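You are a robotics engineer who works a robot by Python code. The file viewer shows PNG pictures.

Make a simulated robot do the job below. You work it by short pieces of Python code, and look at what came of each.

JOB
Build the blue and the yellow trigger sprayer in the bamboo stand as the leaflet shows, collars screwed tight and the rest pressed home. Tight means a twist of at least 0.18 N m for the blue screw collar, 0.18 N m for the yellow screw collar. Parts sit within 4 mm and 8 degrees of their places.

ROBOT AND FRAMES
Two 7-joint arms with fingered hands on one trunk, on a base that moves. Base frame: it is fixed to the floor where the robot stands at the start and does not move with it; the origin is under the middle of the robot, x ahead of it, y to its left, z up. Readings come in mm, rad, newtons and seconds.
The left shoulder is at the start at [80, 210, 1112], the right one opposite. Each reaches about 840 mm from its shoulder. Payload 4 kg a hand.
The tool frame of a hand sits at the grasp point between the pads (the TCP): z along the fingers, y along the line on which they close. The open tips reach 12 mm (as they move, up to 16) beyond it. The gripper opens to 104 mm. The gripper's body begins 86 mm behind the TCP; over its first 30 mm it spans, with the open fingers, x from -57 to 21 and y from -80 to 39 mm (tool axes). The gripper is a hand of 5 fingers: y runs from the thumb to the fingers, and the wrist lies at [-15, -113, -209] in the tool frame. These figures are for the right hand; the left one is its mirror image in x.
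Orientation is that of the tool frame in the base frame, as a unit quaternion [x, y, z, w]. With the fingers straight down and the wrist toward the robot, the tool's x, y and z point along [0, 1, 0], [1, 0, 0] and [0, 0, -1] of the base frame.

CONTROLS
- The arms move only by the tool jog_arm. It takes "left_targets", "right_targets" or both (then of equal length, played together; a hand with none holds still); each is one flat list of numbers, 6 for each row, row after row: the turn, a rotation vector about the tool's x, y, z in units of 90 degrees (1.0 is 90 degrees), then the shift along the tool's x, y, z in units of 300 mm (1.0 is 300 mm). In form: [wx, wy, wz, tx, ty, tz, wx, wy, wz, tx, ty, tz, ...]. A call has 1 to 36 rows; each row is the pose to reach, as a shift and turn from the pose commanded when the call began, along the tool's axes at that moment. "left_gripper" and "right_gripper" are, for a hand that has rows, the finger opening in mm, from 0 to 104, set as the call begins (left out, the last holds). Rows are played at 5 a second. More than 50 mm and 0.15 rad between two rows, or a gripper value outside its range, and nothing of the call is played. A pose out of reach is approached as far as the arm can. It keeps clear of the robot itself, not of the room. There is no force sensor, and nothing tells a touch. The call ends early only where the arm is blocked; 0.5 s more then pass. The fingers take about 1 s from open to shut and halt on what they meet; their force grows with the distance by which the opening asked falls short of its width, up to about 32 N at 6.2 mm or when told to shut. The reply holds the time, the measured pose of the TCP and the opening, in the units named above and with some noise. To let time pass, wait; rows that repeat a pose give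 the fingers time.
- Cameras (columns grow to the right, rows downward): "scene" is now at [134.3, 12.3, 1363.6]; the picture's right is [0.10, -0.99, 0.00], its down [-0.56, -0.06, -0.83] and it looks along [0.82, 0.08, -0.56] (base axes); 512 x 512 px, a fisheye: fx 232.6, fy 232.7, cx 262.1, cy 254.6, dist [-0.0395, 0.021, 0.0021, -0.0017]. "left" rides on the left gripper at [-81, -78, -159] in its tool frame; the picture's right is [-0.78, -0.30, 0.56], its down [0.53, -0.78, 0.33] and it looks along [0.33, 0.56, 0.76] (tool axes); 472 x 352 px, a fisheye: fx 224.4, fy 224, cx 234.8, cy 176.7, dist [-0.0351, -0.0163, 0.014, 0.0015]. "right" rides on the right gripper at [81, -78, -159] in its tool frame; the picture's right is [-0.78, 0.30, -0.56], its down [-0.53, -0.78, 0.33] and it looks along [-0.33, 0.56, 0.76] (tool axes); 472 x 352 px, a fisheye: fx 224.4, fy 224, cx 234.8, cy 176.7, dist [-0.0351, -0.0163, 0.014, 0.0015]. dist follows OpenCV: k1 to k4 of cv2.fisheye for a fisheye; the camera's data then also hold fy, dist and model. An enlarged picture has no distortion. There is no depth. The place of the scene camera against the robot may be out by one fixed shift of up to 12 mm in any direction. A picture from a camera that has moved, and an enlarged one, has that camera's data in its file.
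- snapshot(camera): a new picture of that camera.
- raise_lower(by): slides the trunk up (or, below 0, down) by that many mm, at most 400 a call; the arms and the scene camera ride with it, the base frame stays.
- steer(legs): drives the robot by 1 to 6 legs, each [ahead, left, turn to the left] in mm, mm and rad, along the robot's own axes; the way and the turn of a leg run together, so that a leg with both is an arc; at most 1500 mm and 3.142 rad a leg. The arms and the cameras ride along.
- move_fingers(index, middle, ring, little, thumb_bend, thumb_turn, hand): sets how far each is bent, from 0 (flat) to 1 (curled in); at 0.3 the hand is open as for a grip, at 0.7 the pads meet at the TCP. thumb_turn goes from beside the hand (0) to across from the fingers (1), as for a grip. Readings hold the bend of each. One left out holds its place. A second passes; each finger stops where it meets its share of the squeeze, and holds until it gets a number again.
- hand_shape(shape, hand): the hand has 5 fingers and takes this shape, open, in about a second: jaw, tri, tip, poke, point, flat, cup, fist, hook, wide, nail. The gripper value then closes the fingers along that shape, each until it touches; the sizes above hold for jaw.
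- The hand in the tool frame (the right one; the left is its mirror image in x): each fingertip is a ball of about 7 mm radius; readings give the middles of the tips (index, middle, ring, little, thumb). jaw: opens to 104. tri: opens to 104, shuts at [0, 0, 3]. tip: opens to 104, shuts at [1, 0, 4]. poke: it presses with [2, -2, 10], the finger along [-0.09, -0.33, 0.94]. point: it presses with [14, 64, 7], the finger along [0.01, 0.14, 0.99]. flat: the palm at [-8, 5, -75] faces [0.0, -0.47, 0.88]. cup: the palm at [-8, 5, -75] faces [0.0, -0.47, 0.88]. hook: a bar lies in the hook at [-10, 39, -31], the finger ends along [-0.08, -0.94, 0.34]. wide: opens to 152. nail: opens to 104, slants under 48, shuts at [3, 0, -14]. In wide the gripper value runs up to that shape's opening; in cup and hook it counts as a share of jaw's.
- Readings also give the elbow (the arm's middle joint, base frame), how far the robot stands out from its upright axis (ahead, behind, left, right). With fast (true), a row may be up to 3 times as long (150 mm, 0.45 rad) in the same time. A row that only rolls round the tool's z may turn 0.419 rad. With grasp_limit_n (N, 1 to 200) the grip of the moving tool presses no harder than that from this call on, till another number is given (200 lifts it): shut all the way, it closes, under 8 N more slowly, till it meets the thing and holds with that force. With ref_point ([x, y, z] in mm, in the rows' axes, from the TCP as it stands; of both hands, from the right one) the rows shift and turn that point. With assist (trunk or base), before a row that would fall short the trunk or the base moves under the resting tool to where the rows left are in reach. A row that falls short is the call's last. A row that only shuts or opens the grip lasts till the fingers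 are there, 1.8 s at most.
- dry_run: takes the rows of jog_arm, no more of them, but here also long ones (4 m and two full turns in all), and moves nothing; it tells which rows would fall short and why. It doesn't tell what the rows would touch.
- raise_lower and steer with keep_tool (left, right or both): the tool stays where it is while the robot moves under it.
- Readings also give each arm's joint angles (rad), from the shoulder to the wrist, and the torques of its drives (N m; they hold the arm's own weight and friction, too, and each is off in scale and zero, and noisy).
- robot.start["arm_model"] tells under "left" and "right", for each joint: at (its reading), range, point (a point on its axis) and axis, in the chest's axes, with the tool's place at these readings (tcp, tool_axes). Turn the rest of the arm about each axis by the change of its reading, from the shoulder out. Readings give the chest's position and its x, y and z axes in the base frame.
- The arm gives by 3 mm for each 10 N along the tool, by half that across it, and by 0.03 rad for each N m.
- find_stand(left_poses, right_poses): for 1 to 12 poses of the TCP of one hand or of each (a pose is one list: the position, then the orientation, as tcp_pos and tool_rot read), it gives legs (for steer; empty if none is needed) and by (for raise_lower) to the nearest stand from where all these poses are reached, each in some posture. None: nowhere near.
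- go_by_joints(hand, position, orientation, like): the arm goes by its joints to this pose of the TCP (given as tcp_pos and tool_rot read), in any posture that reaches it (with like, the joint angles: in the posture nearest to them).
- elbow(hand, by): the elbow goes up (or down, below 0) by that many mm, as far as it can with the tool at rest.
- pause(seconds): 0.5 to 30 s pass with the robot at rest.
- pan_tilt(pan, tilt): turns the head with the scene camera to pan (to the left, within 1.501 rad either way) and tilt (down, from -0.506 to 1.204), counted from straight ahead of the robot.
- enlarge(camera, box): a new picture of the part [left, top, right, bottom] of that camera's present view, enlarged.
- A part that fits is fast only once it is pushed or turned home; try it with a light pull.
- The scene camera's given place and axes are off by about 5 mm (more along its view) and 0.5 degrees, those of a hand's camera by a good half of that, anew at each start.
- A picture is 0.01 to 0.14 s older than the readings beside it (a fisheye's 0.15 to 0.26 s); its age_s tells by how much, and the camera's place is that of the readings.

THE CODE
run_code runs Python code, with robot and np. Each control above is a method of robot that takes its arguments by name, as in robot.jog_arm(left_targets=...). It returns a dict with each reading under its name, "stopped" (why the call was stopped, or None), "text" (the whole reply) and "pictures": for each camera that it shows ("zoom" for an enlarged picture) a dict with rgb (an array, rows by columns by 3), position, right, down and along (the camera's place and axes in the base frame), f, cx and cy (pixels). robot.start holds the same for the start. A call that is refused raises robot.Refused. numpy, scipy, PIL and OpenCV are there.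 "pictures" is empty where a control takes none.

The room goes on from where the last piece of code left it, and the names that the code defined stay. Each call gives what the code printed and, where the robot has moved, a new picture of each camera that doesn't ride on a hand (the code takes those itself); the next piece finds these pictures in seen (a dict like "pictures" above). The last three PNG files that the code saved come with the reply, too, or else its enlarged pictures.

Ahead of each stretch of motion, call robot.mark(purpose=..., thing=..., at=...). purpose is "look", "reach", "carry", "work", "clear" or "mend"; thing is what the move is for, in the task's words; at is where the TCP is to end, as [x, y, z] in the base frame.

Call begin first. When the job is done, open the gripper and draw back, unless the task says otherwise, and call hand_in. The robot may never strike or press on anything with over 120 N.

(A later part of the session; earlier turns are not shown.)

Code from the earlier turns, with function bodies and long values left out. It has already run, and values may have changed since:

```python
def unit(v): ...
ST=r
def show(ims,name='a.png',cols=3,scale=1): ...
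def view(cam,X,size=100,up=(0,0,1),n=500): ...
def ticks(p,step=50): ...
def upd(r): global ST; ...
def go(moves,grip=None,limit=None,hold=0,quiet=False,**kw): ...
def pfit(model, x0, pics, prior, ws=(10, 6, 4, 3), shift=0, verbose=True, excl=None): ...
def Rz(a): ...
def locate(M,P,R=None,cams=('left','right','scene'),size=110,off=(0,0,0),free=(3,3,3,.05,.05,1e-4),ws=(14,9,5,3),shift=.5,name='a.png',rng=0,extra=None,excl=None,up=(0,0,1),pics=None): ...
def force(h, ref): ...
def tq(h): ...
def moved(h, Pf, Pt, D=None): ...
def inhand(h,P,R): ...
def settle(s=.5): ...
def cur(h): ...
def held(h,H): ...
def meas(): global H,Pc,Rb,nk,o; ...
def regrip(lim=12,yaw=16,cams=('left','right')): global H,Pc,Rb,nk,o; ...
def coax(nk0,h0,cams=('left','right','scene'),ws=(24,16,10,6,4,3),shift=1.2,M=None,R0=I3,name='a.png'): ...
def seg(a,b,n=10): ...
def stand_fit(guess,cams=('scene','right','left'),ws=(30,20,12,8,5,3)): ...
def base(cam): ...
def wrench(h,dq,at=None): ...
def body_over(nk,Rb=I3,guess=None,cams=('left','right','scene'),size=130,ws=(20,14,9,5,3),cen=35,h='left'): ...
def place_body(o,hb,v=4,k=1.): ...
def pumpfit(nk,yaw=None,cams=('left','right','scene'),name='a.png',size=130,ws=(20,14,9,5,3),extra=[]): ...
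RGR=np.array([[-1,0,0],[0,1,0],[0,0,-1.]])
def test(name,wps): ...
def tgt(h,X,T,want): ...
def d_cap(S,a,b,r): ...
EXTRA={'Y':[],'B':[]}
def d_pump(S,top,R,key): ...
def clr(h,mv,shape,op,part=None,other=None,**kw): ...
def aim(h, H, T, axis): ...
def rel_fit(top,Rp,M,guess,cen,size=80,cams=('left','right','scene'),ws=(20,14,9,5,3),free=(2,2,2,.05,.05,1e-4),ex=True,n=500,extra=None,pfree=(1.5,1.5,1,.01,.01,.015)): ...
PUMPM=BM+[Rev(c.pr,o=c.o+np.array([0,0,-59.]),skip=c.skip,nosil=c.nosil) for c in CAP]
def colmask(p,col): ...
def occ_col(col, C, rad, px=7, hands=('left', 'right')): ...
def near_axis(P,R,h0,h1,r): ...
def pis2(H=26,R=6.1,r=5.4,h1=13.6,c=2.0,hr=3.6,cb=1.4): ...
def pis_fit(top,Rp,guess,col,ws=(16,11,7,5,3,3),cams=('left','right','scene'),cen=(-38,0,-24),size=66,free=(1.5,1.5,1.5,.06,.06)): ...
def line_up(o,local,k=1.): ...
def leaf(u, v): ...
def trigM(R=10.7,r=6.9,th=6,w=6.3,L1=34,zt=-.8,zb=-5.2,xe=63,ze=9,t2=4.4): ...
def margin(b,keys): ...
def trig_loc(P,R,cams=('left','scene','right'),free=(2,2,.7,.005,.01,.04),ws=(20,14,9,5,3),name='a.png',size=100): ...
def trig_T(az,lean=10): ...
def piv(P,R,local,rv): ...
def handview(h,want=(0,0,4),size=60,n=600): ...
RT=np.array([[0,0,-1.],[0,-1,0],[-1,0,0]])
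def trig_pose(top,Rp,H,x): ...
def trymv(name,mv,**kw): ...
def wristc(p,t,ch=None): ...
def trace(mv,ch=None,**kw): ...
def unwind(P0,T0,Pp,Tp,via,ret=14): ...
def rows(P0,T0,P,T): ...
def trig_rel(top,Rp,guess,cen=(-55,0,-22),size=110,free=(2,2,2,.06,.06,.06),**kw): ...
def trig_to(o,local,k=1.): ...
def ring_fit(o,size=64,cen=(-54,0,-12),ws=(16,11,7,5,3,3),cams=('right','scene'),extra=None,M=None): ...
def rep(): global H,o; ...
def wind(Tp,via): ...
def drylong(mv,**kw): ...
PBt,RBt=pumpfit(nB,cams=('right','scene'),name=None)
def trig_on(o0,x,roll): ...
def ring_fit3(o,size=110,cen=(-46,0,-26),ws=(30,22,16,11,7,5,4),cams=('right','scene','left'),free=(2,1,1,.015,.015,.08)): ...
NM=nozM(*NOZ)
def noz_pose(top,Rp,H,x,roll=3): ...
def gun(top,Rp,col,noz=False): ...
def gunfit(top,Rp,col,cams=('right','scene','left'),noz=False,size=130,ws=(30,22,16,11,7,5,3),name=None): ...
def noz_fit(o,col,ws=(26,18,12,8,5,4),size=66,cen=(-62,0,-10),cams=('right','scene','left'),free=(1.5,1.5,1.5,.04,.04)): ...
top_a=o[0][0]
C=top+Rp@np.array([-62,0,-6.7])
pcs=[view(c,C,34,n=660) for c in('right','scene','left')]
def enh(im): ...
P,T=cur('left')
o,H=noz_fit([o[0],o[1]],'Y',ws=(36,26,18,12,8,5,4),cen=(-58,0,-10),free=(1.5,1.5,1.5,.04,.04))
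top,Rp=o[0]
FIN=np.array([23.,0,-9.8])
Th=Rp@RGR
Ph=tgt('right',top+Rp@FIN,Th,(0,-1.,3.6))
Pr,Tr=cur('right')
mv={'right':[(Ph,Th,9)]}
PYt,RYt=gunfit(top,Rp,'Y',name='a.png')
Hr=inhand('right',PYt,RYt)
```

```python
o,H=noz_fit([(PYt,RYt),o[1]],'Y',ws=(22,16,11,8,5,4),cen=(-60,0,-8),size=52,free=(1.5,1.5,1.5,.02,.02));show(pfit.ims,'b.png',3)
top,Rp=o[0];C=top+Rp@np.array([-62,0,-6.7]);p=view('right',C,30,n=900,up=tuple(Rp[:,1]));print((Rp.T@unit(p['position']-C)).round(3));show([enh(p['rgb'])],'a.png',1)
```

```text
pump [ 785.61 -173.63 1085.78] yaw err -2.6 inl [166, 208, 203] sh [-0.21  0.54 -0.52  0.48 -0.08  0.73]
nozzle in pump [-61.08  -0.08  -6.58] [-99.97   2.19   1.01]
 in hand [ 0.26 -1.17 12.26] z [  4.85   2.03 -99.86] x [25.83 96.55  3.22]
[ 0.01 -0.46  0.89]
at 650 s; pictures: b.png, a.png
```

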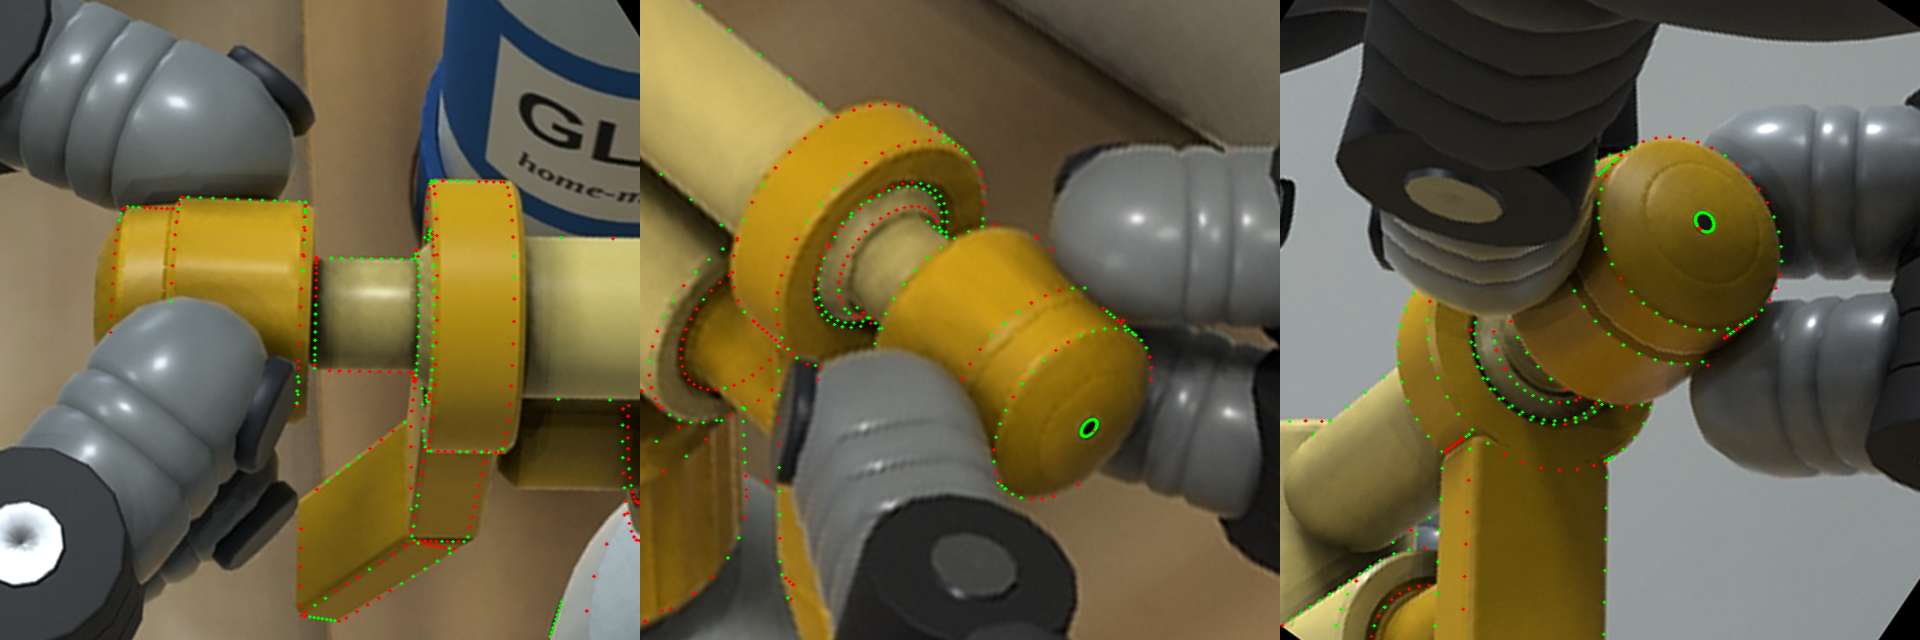

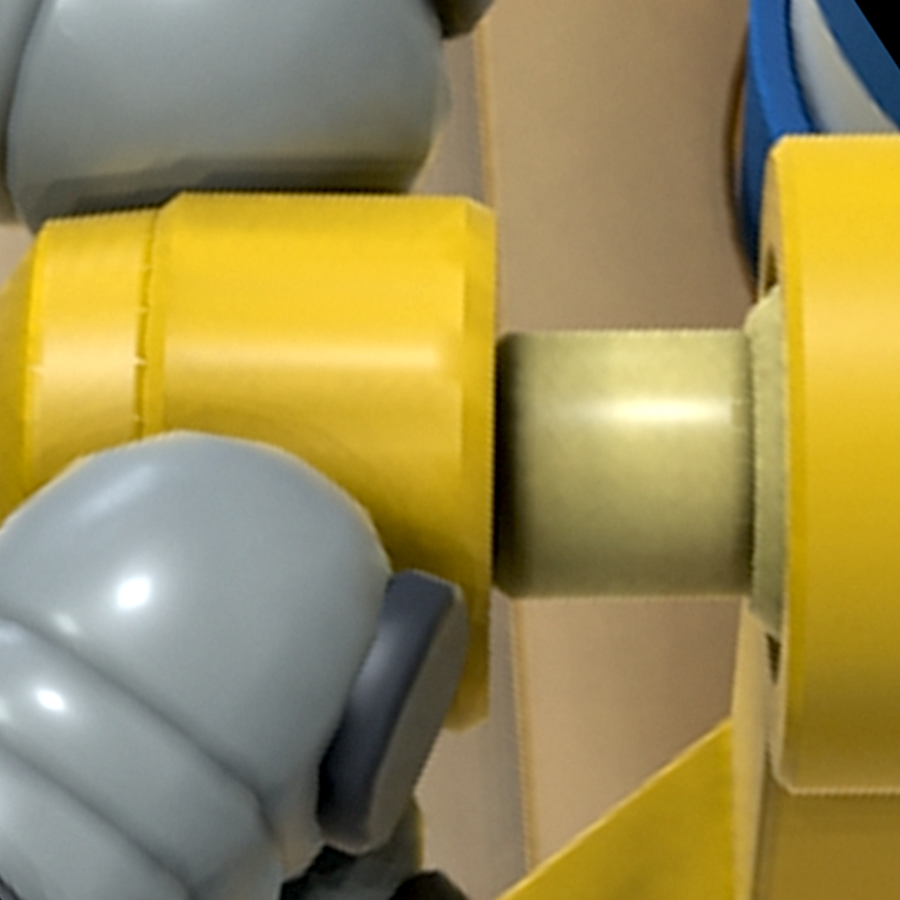

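```python
r=upd(robot.jog_arm(right_targets=[0]*6*3,right_gripper=0.,grasp_limit_n=14));settle();print(ST['right_opening'],ST['right_fingertips'])
PYt,RYt=gunfit(top,Rp,'Y')
def junction(o,name='b.png',x=-60):
    top,Rp=o[0];C=top+Rp@np.array([x,0,-6.7]);p=view('right',C,40,n=800,up=tuple(Rp[:,1]));show([enh(p['rgb'])],name,1)
o,H=noz_fit([(PYt,RYt),o[1]],'Y',ws=(36,26,18,12,8,5,4),cen=(-60,0,-8),size=60,free=(1.5,1.5,1.5,.04,.04));junction(o)
```

```text
0.0 [[8.9, 5.5, 5.0], [-7.7, 6.7, 3.7], [-24.1, -6.2, -63.8], [-36.5, -6.2, -69.5], [-0.3, -10.4, 3.3]]
pump [ 785.12 -174.39 1085.58] tilt [ 0.96 -0.58 99.99] yaw err -3.2 [411, 361, 420]
pump [ 784.69 -173.97 1085.84] yaw err -3.4 inl [204, 222, 218] sh [-0.03 -0.05 -0.3   0.09  0.36  0.94]
nozzle in pump [-60.9    0.06  -6.91] [-99.98   1.86   0.69]
 in hand [-0.14 -1.7  11.78] z [  4.59   1.03 -99.89] x [25.87 96.57  2.19]
at 653 s; pictures: scene, a.png, b.png
```

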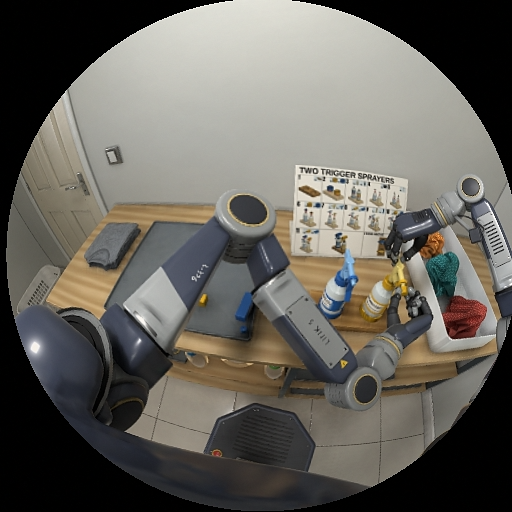

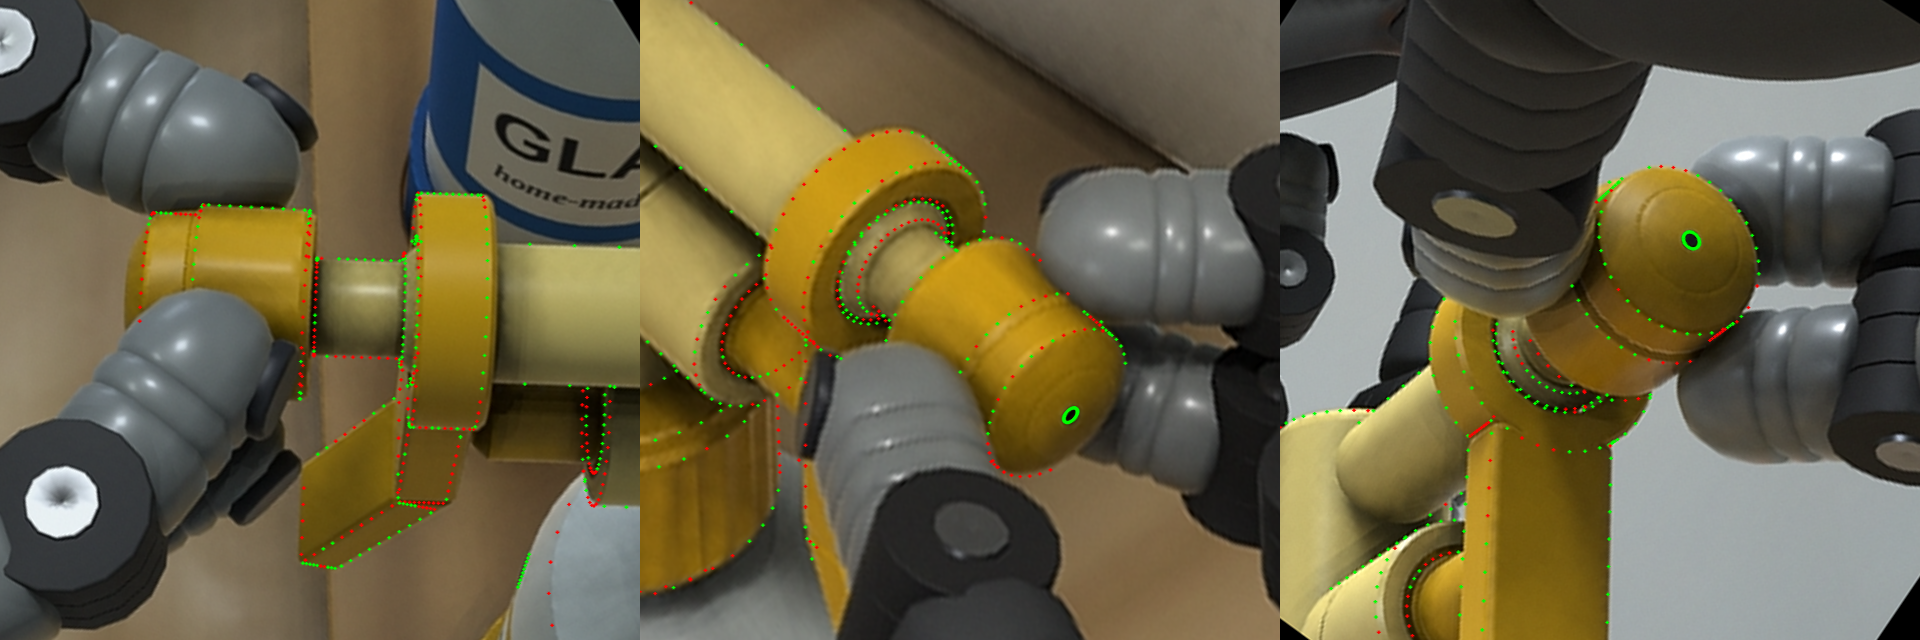

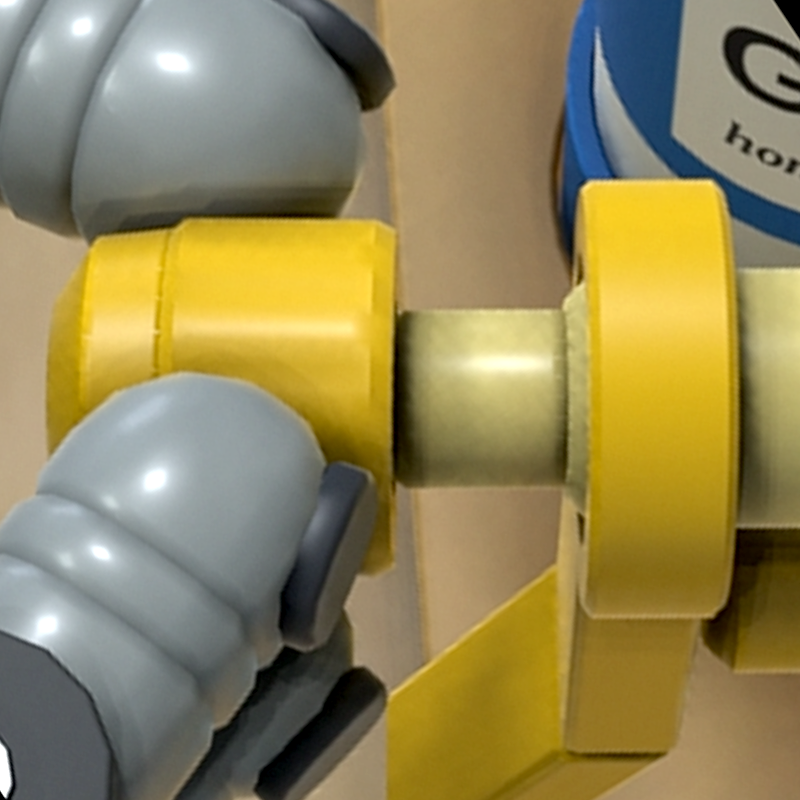

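```python
robot.mark(purpose='work',thing='yellow nozzle',at=[723,-163,1079])
ax=o[0][1][:,0];t0=tq('left');top_a=o[0][0];P,T=cur('left')
go({'left':[(P+ax*7,T,1.8)]},grip={'left':0},limit=14);settle();print(force('left',t0))
PYt,RYt=gunfit(*o[0],'Y');junction([(PYt,RYt)])
o,H=noz_fit([(PYt,RYt),held('left',H)],'Y',ws=(36,26,18,12,8,5,4),cen=(-58,0,-8),size=60,free=(2,1,1,.04,.04));print(o[0][0]-top_a,ST['left_opening'])
```

```text
left t 654.3 rows 5 at [ 717.28 -163.89 1078.81] err [-2.43 -0.42 -0.51] rot [-0.63  0.47 -1.58] open 10.5
[-4.17  0.75  0.38]
pump [ 786.91 -175.79 1084.95] tilt [ 1.76 -0.84 99.98] yaw err -3.2 [407, 354, 381]
pump [ 786.58 -175.59 1085.08] yaw err -3.4 inl [201, 195, 197] sh [-0.16 -0.25 -0.62 -0.01  0.85  0.8 ]
nozzle in pump [-58.63  -0.17  -6.52] [-99.73   1.35  -7.2 ]
 in hand [ 0.59 -1.24 11.28] z [ -2.66   1.98 -99.95] x [25.88 96.58  1.22]
[ 1.89 -1.63 -0.76] 10.7
at 655 s; pictures: scene, b.png, a.png
```

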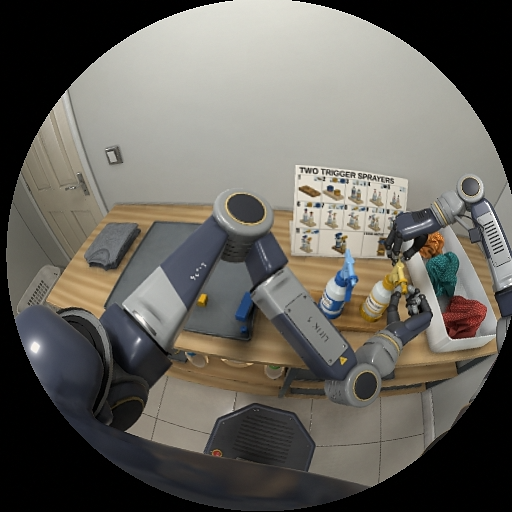

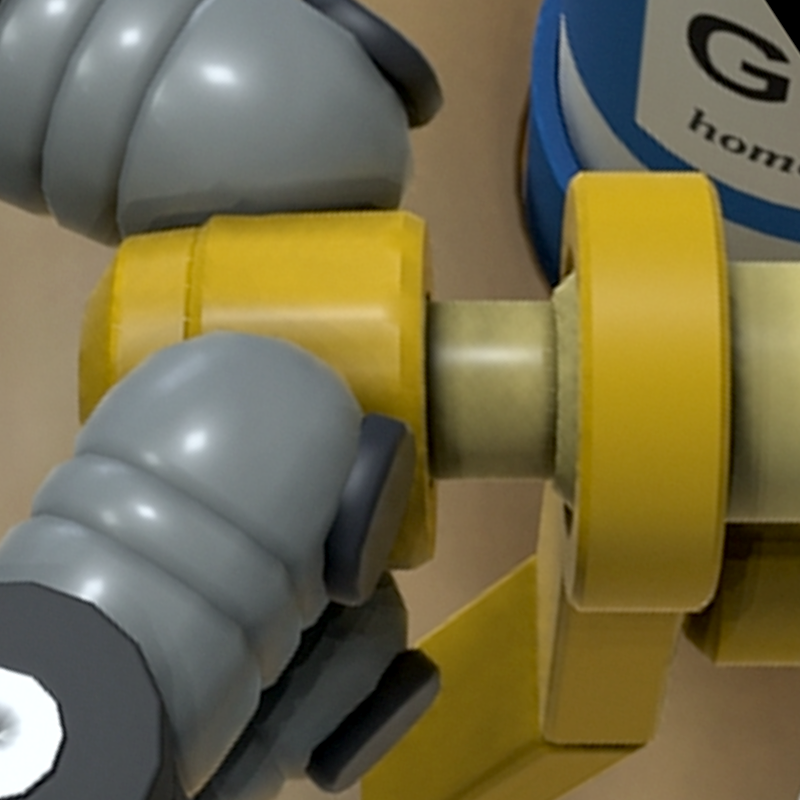

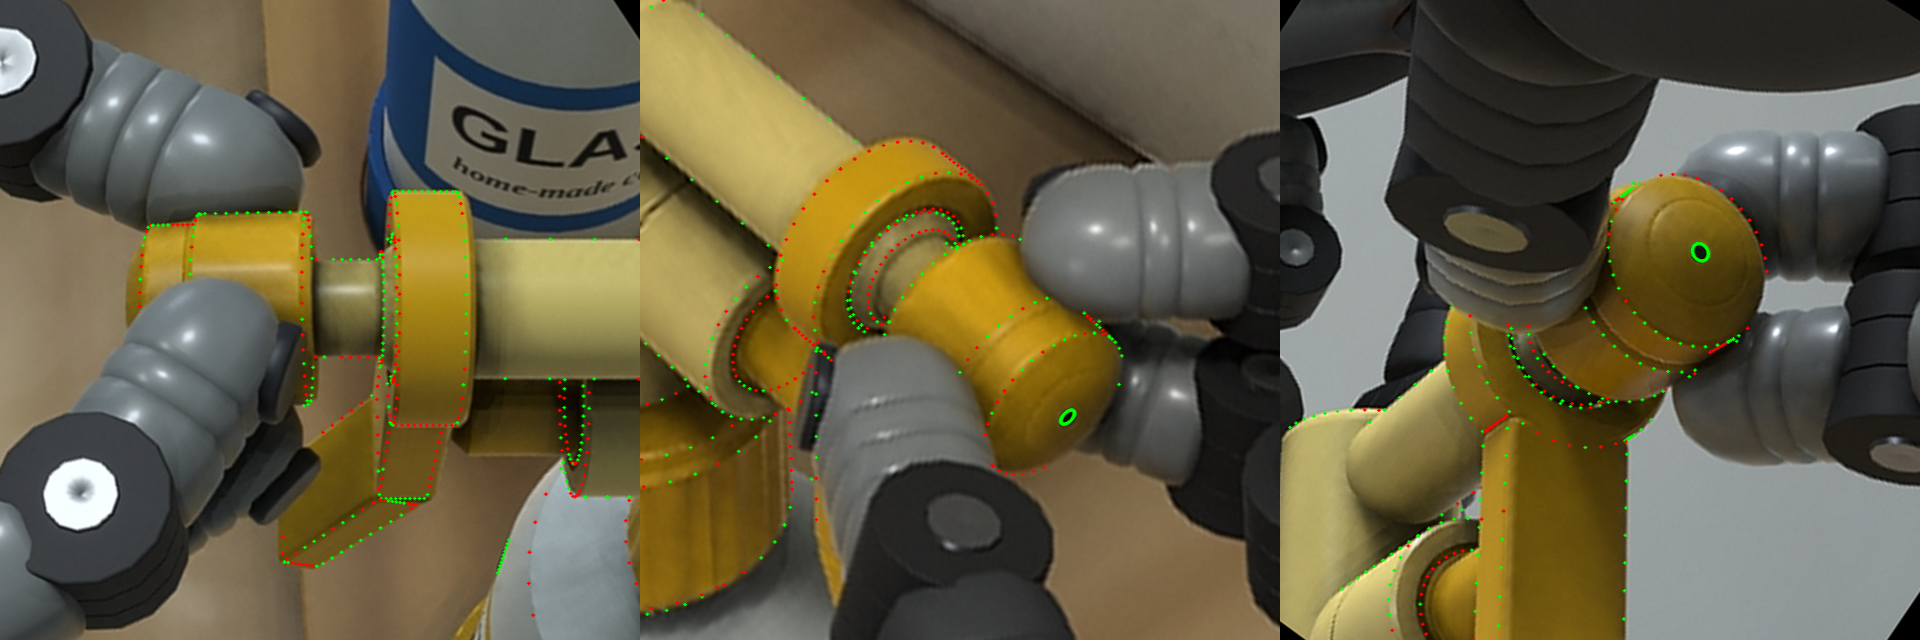

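```python
P,T=cur('left')
go({'left':[(P+ax*10+[0,0,.7],T,2.2)]});settle();print(force('left',t0))
PYt,RYt=gunfit(*o[0],'Y');junction([(PYt,RYt)],x=-55)
o,H=noz_fit([(PYt,RYt),(PYt+RYt@np.array([-52.5,0,-6.7]),o[1][1])],'Y',ws=(36,26,18,12,8,5,4),cen=(-55,0,-8),size=60,free=(2,1,1,.04,.04));print(o[0][0]-top_a,ST['left_opening'])
```

```text
left t 656.4 rows 6 at [ 724.7  -165.25 1079.95] err [-2.64  0.61  0.66] rot [ 0.1  -0.42 -4.15] open 11.1
[-9.54  3.81  0.77]
pump [ 790.63 -176.49 1085.85] tilt [ 3.42 -0.99 99.94] yaw err -2.9 [412, 310, 402]
pump [ 790.21 -176.25 1086.06] yaw err -2.7 inl [177, 152, 147] sh [ 0.07  0.16 -0.72 -0.11  0.17  1.  ]
nozzle in pump [-53.43  -0.31  -6.19] [-99.8    2.47  -5.9 ]
 in hand [ 2.44 -0.11 11.96] z [  0.82   2.16 -99.97] x [25.71 96.61  2.3 ]
[ 5.52 -2.29  0.22] 11.1
at 657 s; pictures: scene, b.png, a.png
```

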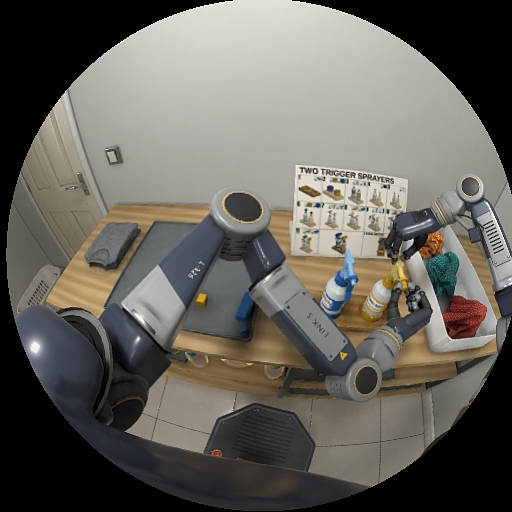

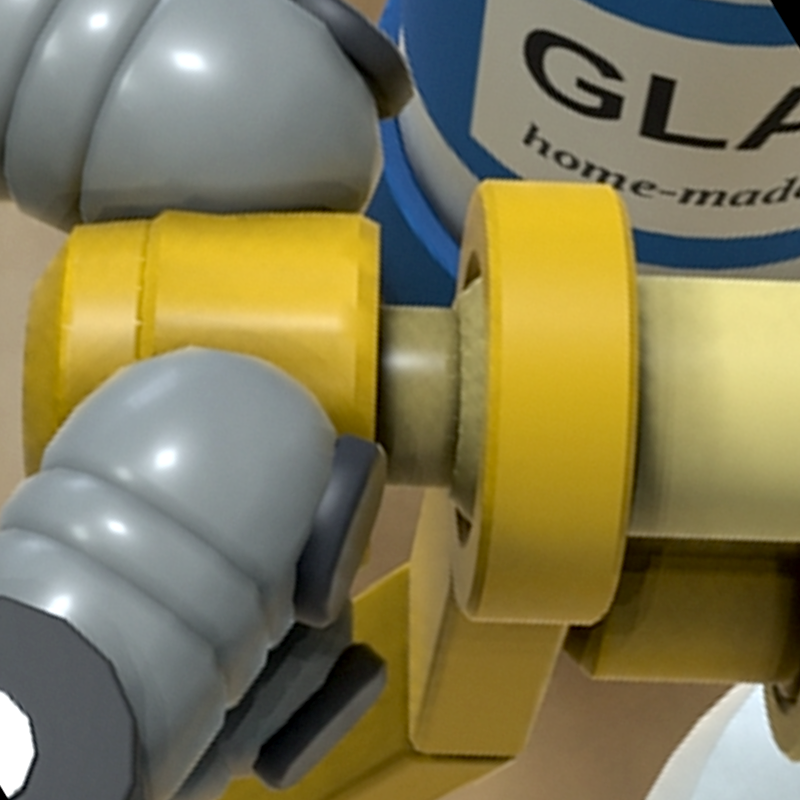

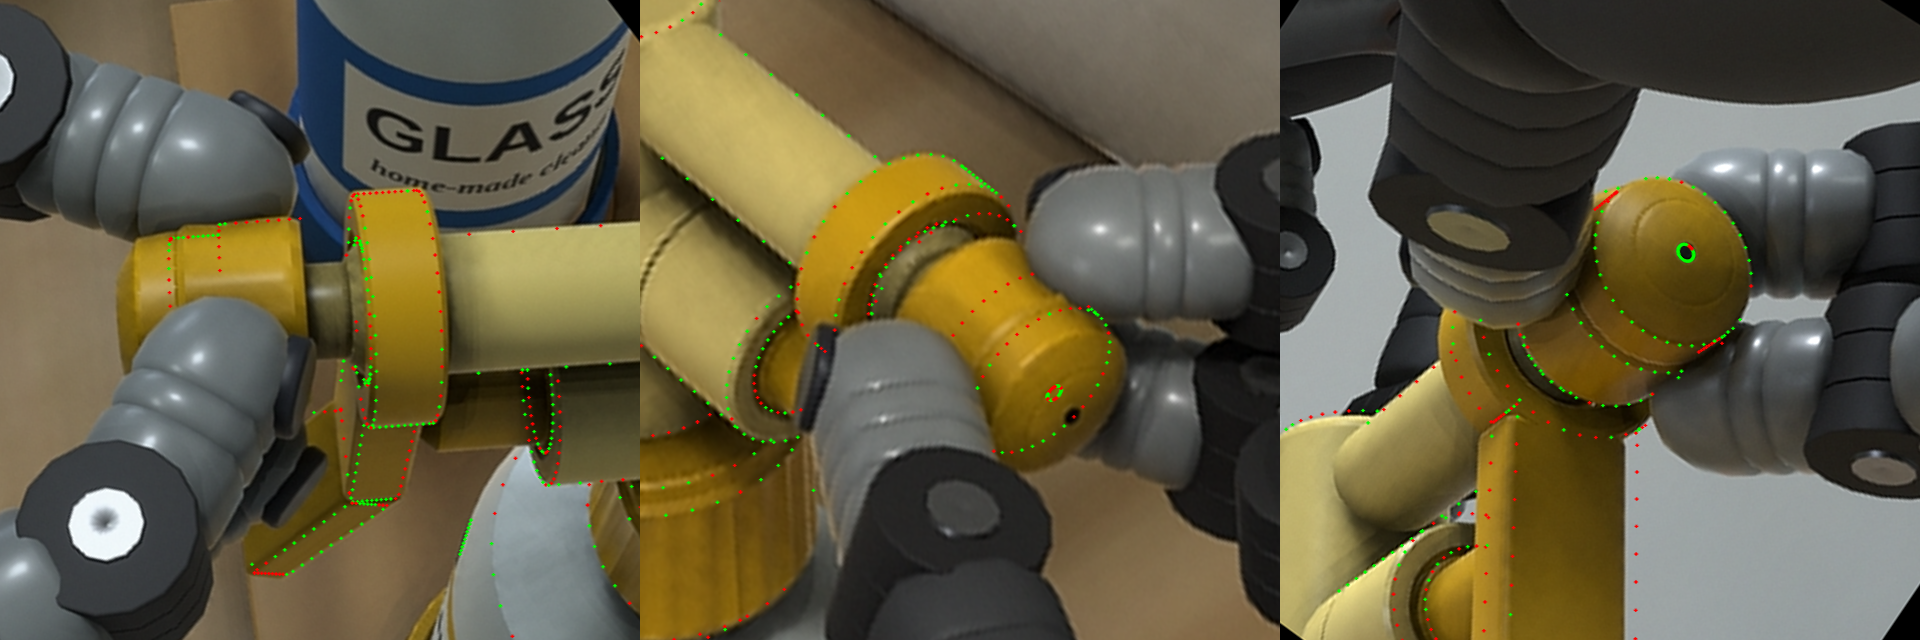

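```python
P,T=cur('left');Pr,Tr=cur('right');t0r=tq('right')
go({'left':[(P+ax*4+[0,.5,0],T,1.)],'right':[(Pr-ax*8+[0,.5,0],Tr,2.)]},grip={'left':0,'right':0},limit=20);settle();print(force('left',t0))
PYt,RYt=gunfit(*o[0],'Y');junction([(PYt,RYt)],x=-55)
o,H=noz_fit([(PYt,RYt),(PYt+RYt@np.array([-52.8,0,-6.7]),RYt@RT)],'Y',ws=(36,26,18,12,8,5,4),cen=(-55,0,-8),size=60,free=(2,1,1,.04,.04));print(o[0][0]-top_a,ST['left_opening'],ST['right_fingertips'])
```

```text
left t 658.6 rows 6 at [ 723.39 -167.09 1079.11] err [-6.23 -1.84  0.06] rot [ 4.15  4.57 -6.77] open 9.7
right t 658.6 rows 6 at [ 807.22 -176.53 1079.17] err [ 4.58 -0.19 -1.56] rot [-0.62 -8.32 -2.86] open 0.5
[-14.6    2.08  -1.09]
pump [ 785.96 -176.06 1085.15] tilt [ 1.74 -0.5  99.98] yaw err -0.7 [356, 287, 381]
pump [ 785.49 -176.27 1085.79] yaw err -1.0 inl [183, 194, 154] sh [ 0.77 -0.23 -0.71  0.71  1.1   0.38]
nozzle in pump [-52.52  -0.11  -6.79] [-100.      0.86   -0.3 ]
 in hand [ 0.57 -0.3  10.28] z [  4.12   7.32 -99.65] x [-99.83   4.32  -3.81]
[ 0.8  -2.31 -0.06] 9.7 [[9.2, 4.7, 3.6], [-9.8, 6.2, 3.1], [-24.6, -5.2, -65.7], [-37.1, -4.6, -71.3], [-2.2, -11.4, 2.7]]
at 659 s; pictures: scene, b.png, a.png
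```

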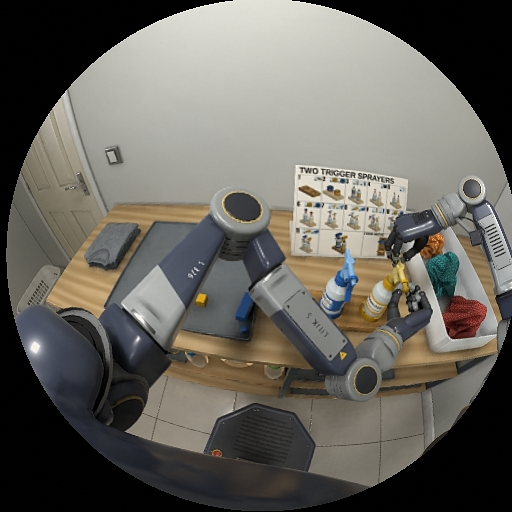

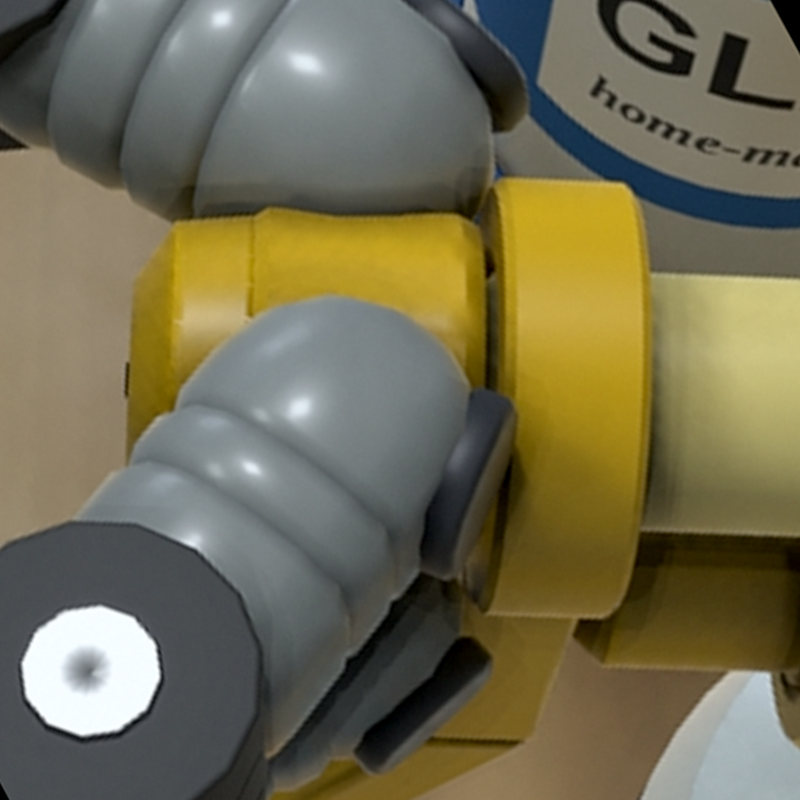

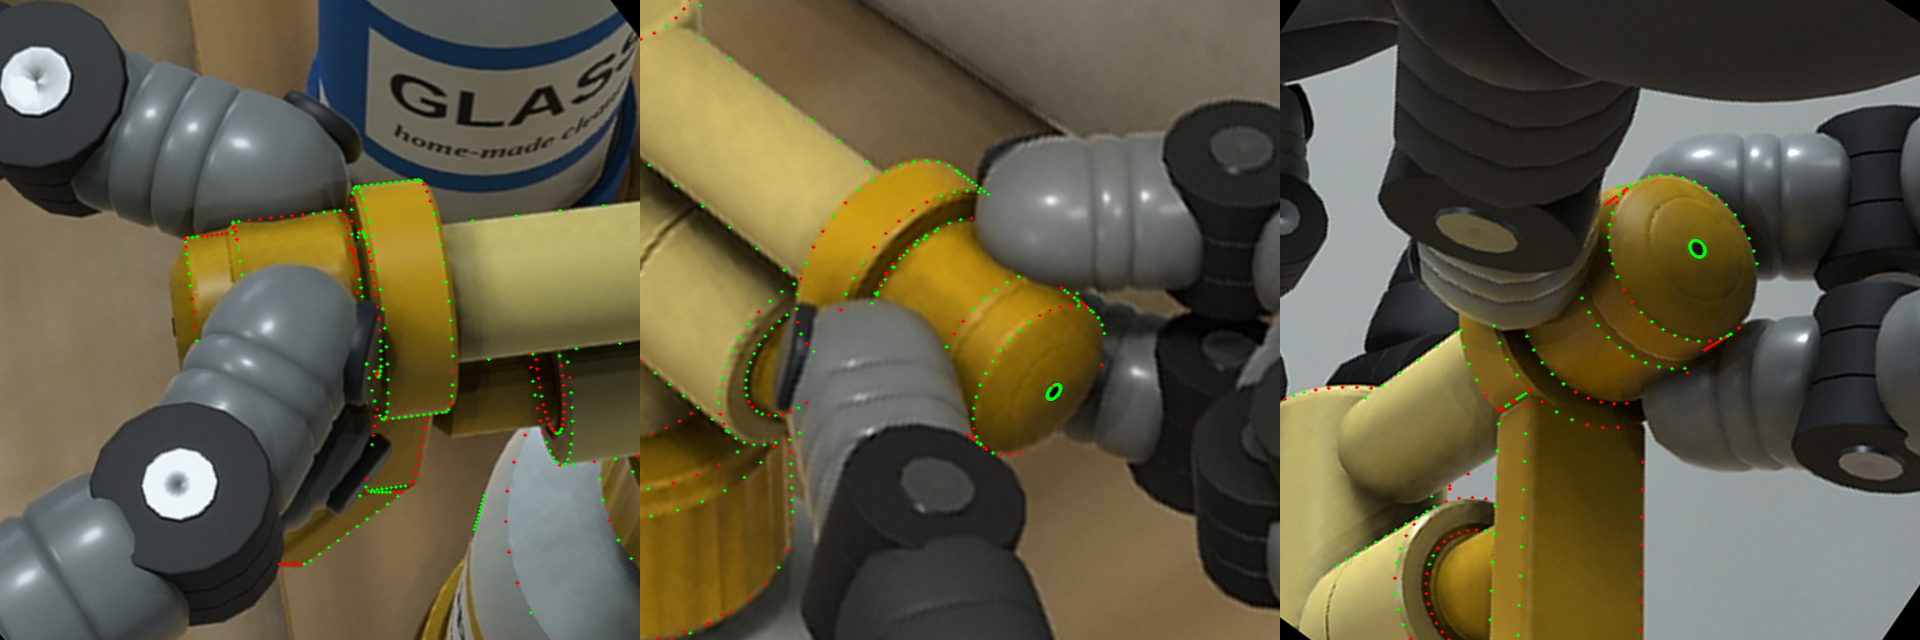

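```python
P,T=cur('left');Pr,Tr=cur('right')
def rel_rows(T,vs): return np.array([np.r_[0,0,0,(T.T@np.array(v,float))/300] for v in vs]).ravel().tolist()
dl=[1,1.5,1.5,-1,-5,-9,-13,-16,-18.5];dr=[-1,-1.5,-1.5,0,2,4,5.5,6,6]
r=upd(robot.jog_arm(left_targets=rel_rows(T,[ax*d for d in dl]),right_targets=rel_rows(Tr,[ax*d for d in dr])));settle();print(force('left',t0))
PYt,RYt=gunfit(o[0][0]-ax*3,o[0][1],'Y');junction([(PYt,RYt)],x=-55)
o,H=noz_fit([(PYt,RYt),(PYt+RYt@np.array([-52.8,0,-6.7]),RYt@RT)],'Y',ws=(36,26,18,12,8,5,4),cen=(-55,0,-8),size=60,free=(2,1,1,.04,.04));print(o[0][0]-top_a,ST['left_opening'],ST['right_fingertips'])
```

```text
[ 5.25  0.52 -0.35]
pump [ 782.51 -173.13 1084.9 ] tilt [  0.53   0.21 100.  ] yaw err -2.7 [385, 286, 397]
pump [ 782.41 -173.09 1085.26] yaw err -2.7 inl [201, 159, 151] sh [-0.48  0.23 -0.2   0.43 -0.63  1.05]
nozzle in pump [-52.7    0.18  -6.66] [-99.96  -2.94  -0.13]
 in hand [-0.36  1.53 11.03] z [  3.38   6.45 -99.73] x [-99.84   4.84  -3.07]
[-2.28  0.88 -0.58] 8.7 [[10.2, 6.1, 5.0], [-10.9, 6.2, 3.1], [-24.6, -5.2, -65.7], [-37.1, -4.6, -71.3], [1.1, -11.1, 3.0]]
at 662 s; pictures: scene, b.png, a.png
```

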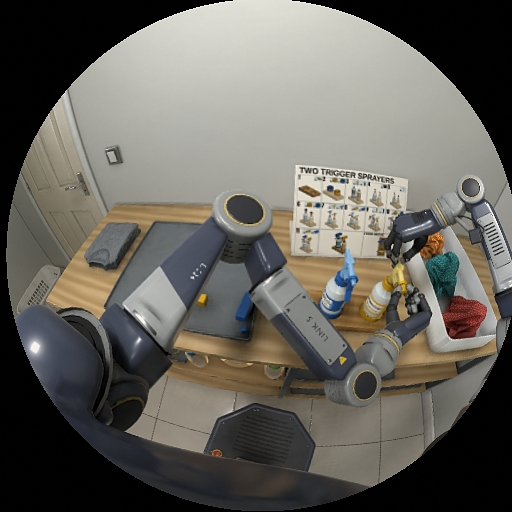

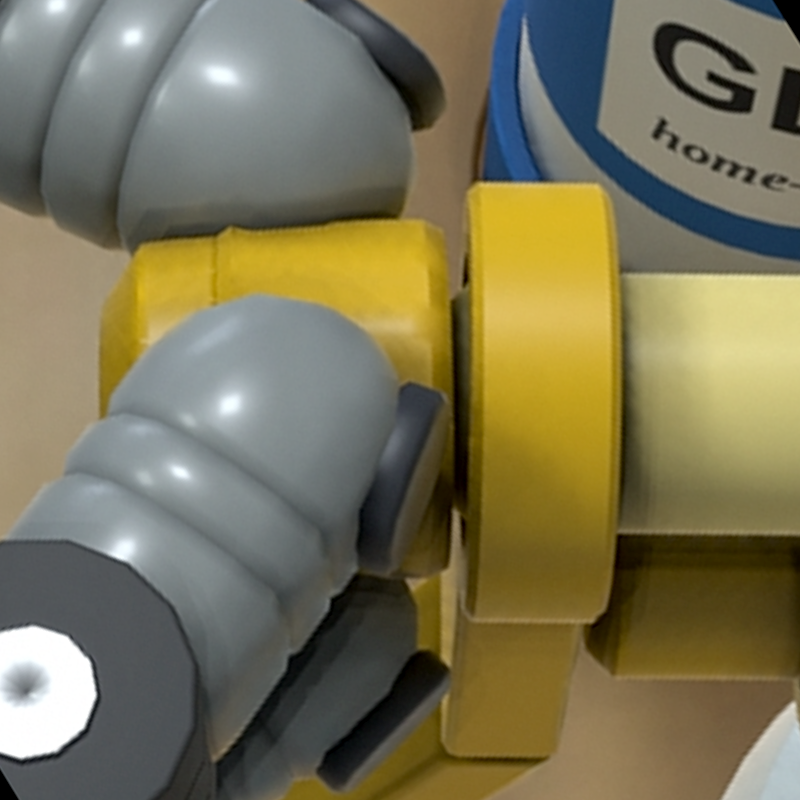

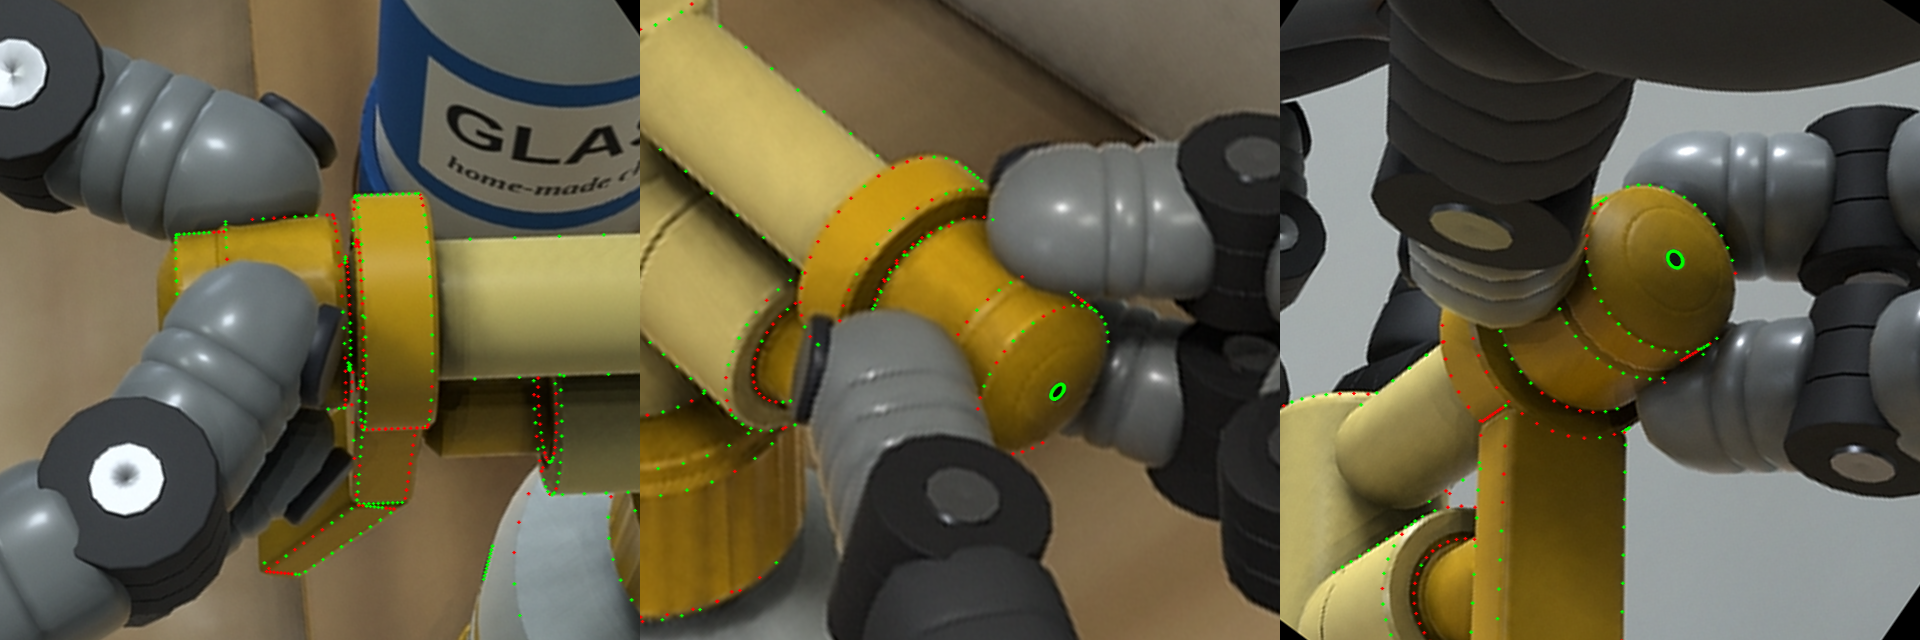

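```python
NSEAT=-52.5;EXTRA['Y']=EXTRA['Y']+[((-58,0,-6.7),(-61,0,-6.7),9.)]
P,T=cur('left');Pr,Tr=cur('right');top=PYt+ax*1.
robot.mark(purpose='clear',thing='yellow nozzle',at=(P-ax*22).round().tolist())
Pr2,Tr2=moved('right',top,top,Rz(np.radians(2.7)));
go({'left':[(P+ax*1.,T,.8),(P-ax*20,T,8)],'right':[(Pr+[0,0,.01],Tr,.004),(Pr2,Tr2,.6)]},grip={'left':32},blend=.2);settle()
PYt,RYt=gunfit(PYt+ax*1,RYt,'Y',noz=True,name='b.png')
PBt,RBt=gunfit(PBt,RBt,'B',cams=('right','scene'))
nzb,_=locate(NM,(735,181,865.5),cams=('scene','right'),size=60,off=(0,0,8),free=(3,3,.3,.003,.003,1e-4),ws=(30,20,14,9,5,3),name='a.png')
```

```text
left t 664.4 rows 6 at [ 696.62 -158.24 1080.47] err [-3.63 -1.38  1.21] rot [-0.96  1.9  -5.05] open 32.0
right t 664.4 rows 6 at [ 807.63 -175.86 1079.28] err [ 1.96 -1.56  0.03] rot [ 4.28 -1.54 -3.4 ] open 1.0
pump [ 785.19 -176.65 1085.78] tilt [ 1.49 -0.27 99.99] yaw err 6.5 [487, 460, 511]
pump [ 796.35  -50.08 1085.17] tilt [ -0.06  -0.06 100.  ] yaw err 4.5 [509, 528]
loc [731.96 181.41 865.15] sd [0.37 0.43 0.28] zaxis [ -0.02   0.09 100.  ] xaxis [100.     0.     0.02] inl [114, 111] sh [-0.54  0.33  0.3   0.86]
at 665 s; pictures: scene, b.png, a.png
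```

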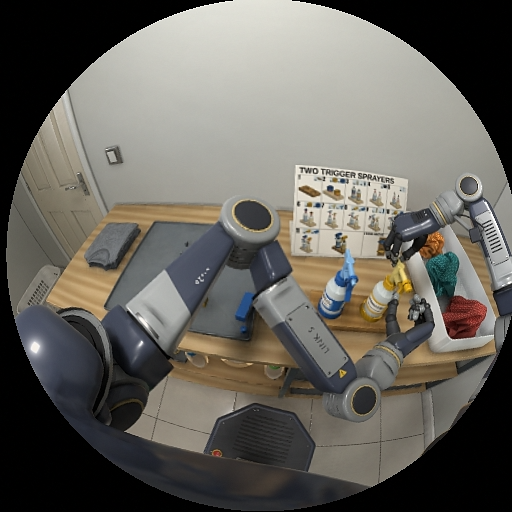

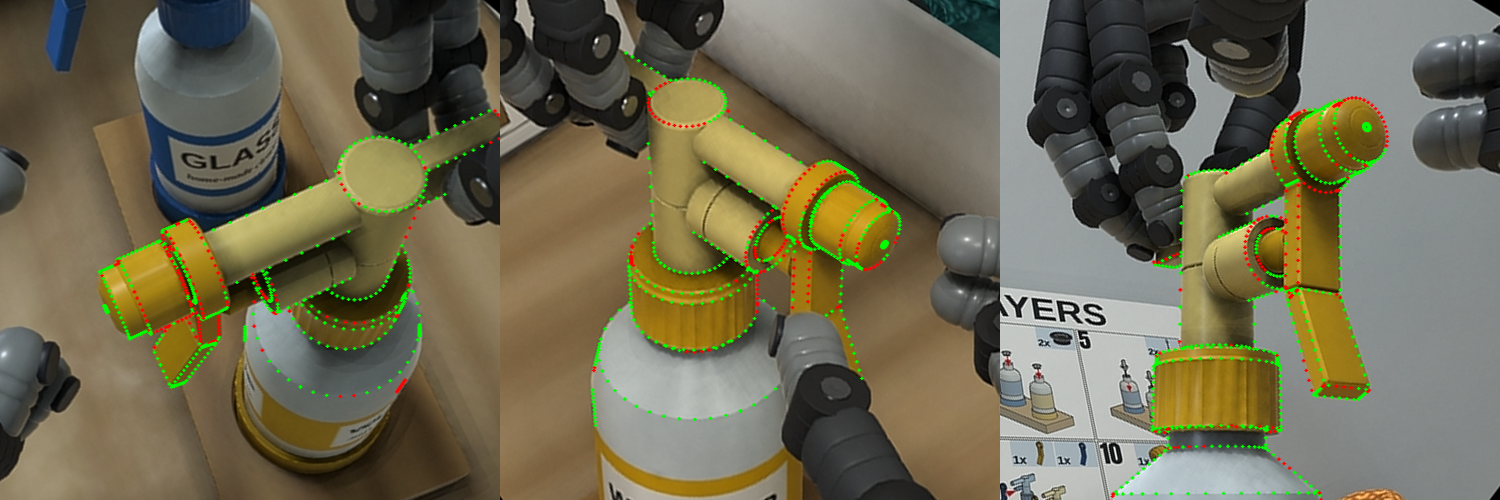

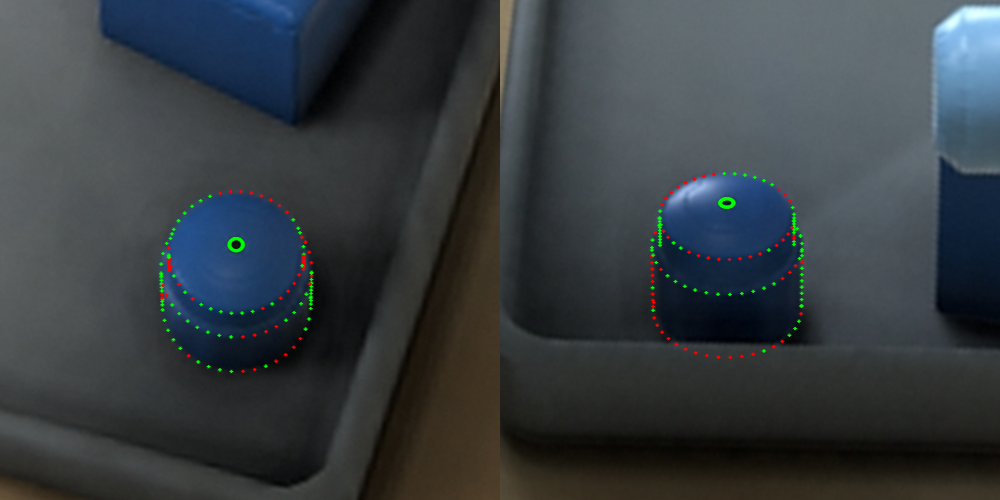

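```python
pz=[view(c,nzb+[10,0,4],130,n=900) for c in('scene','right')]
show([ticks(p) for p in pz],'a.png',2)
```

```text
at 665 s; pictures: a.png
```

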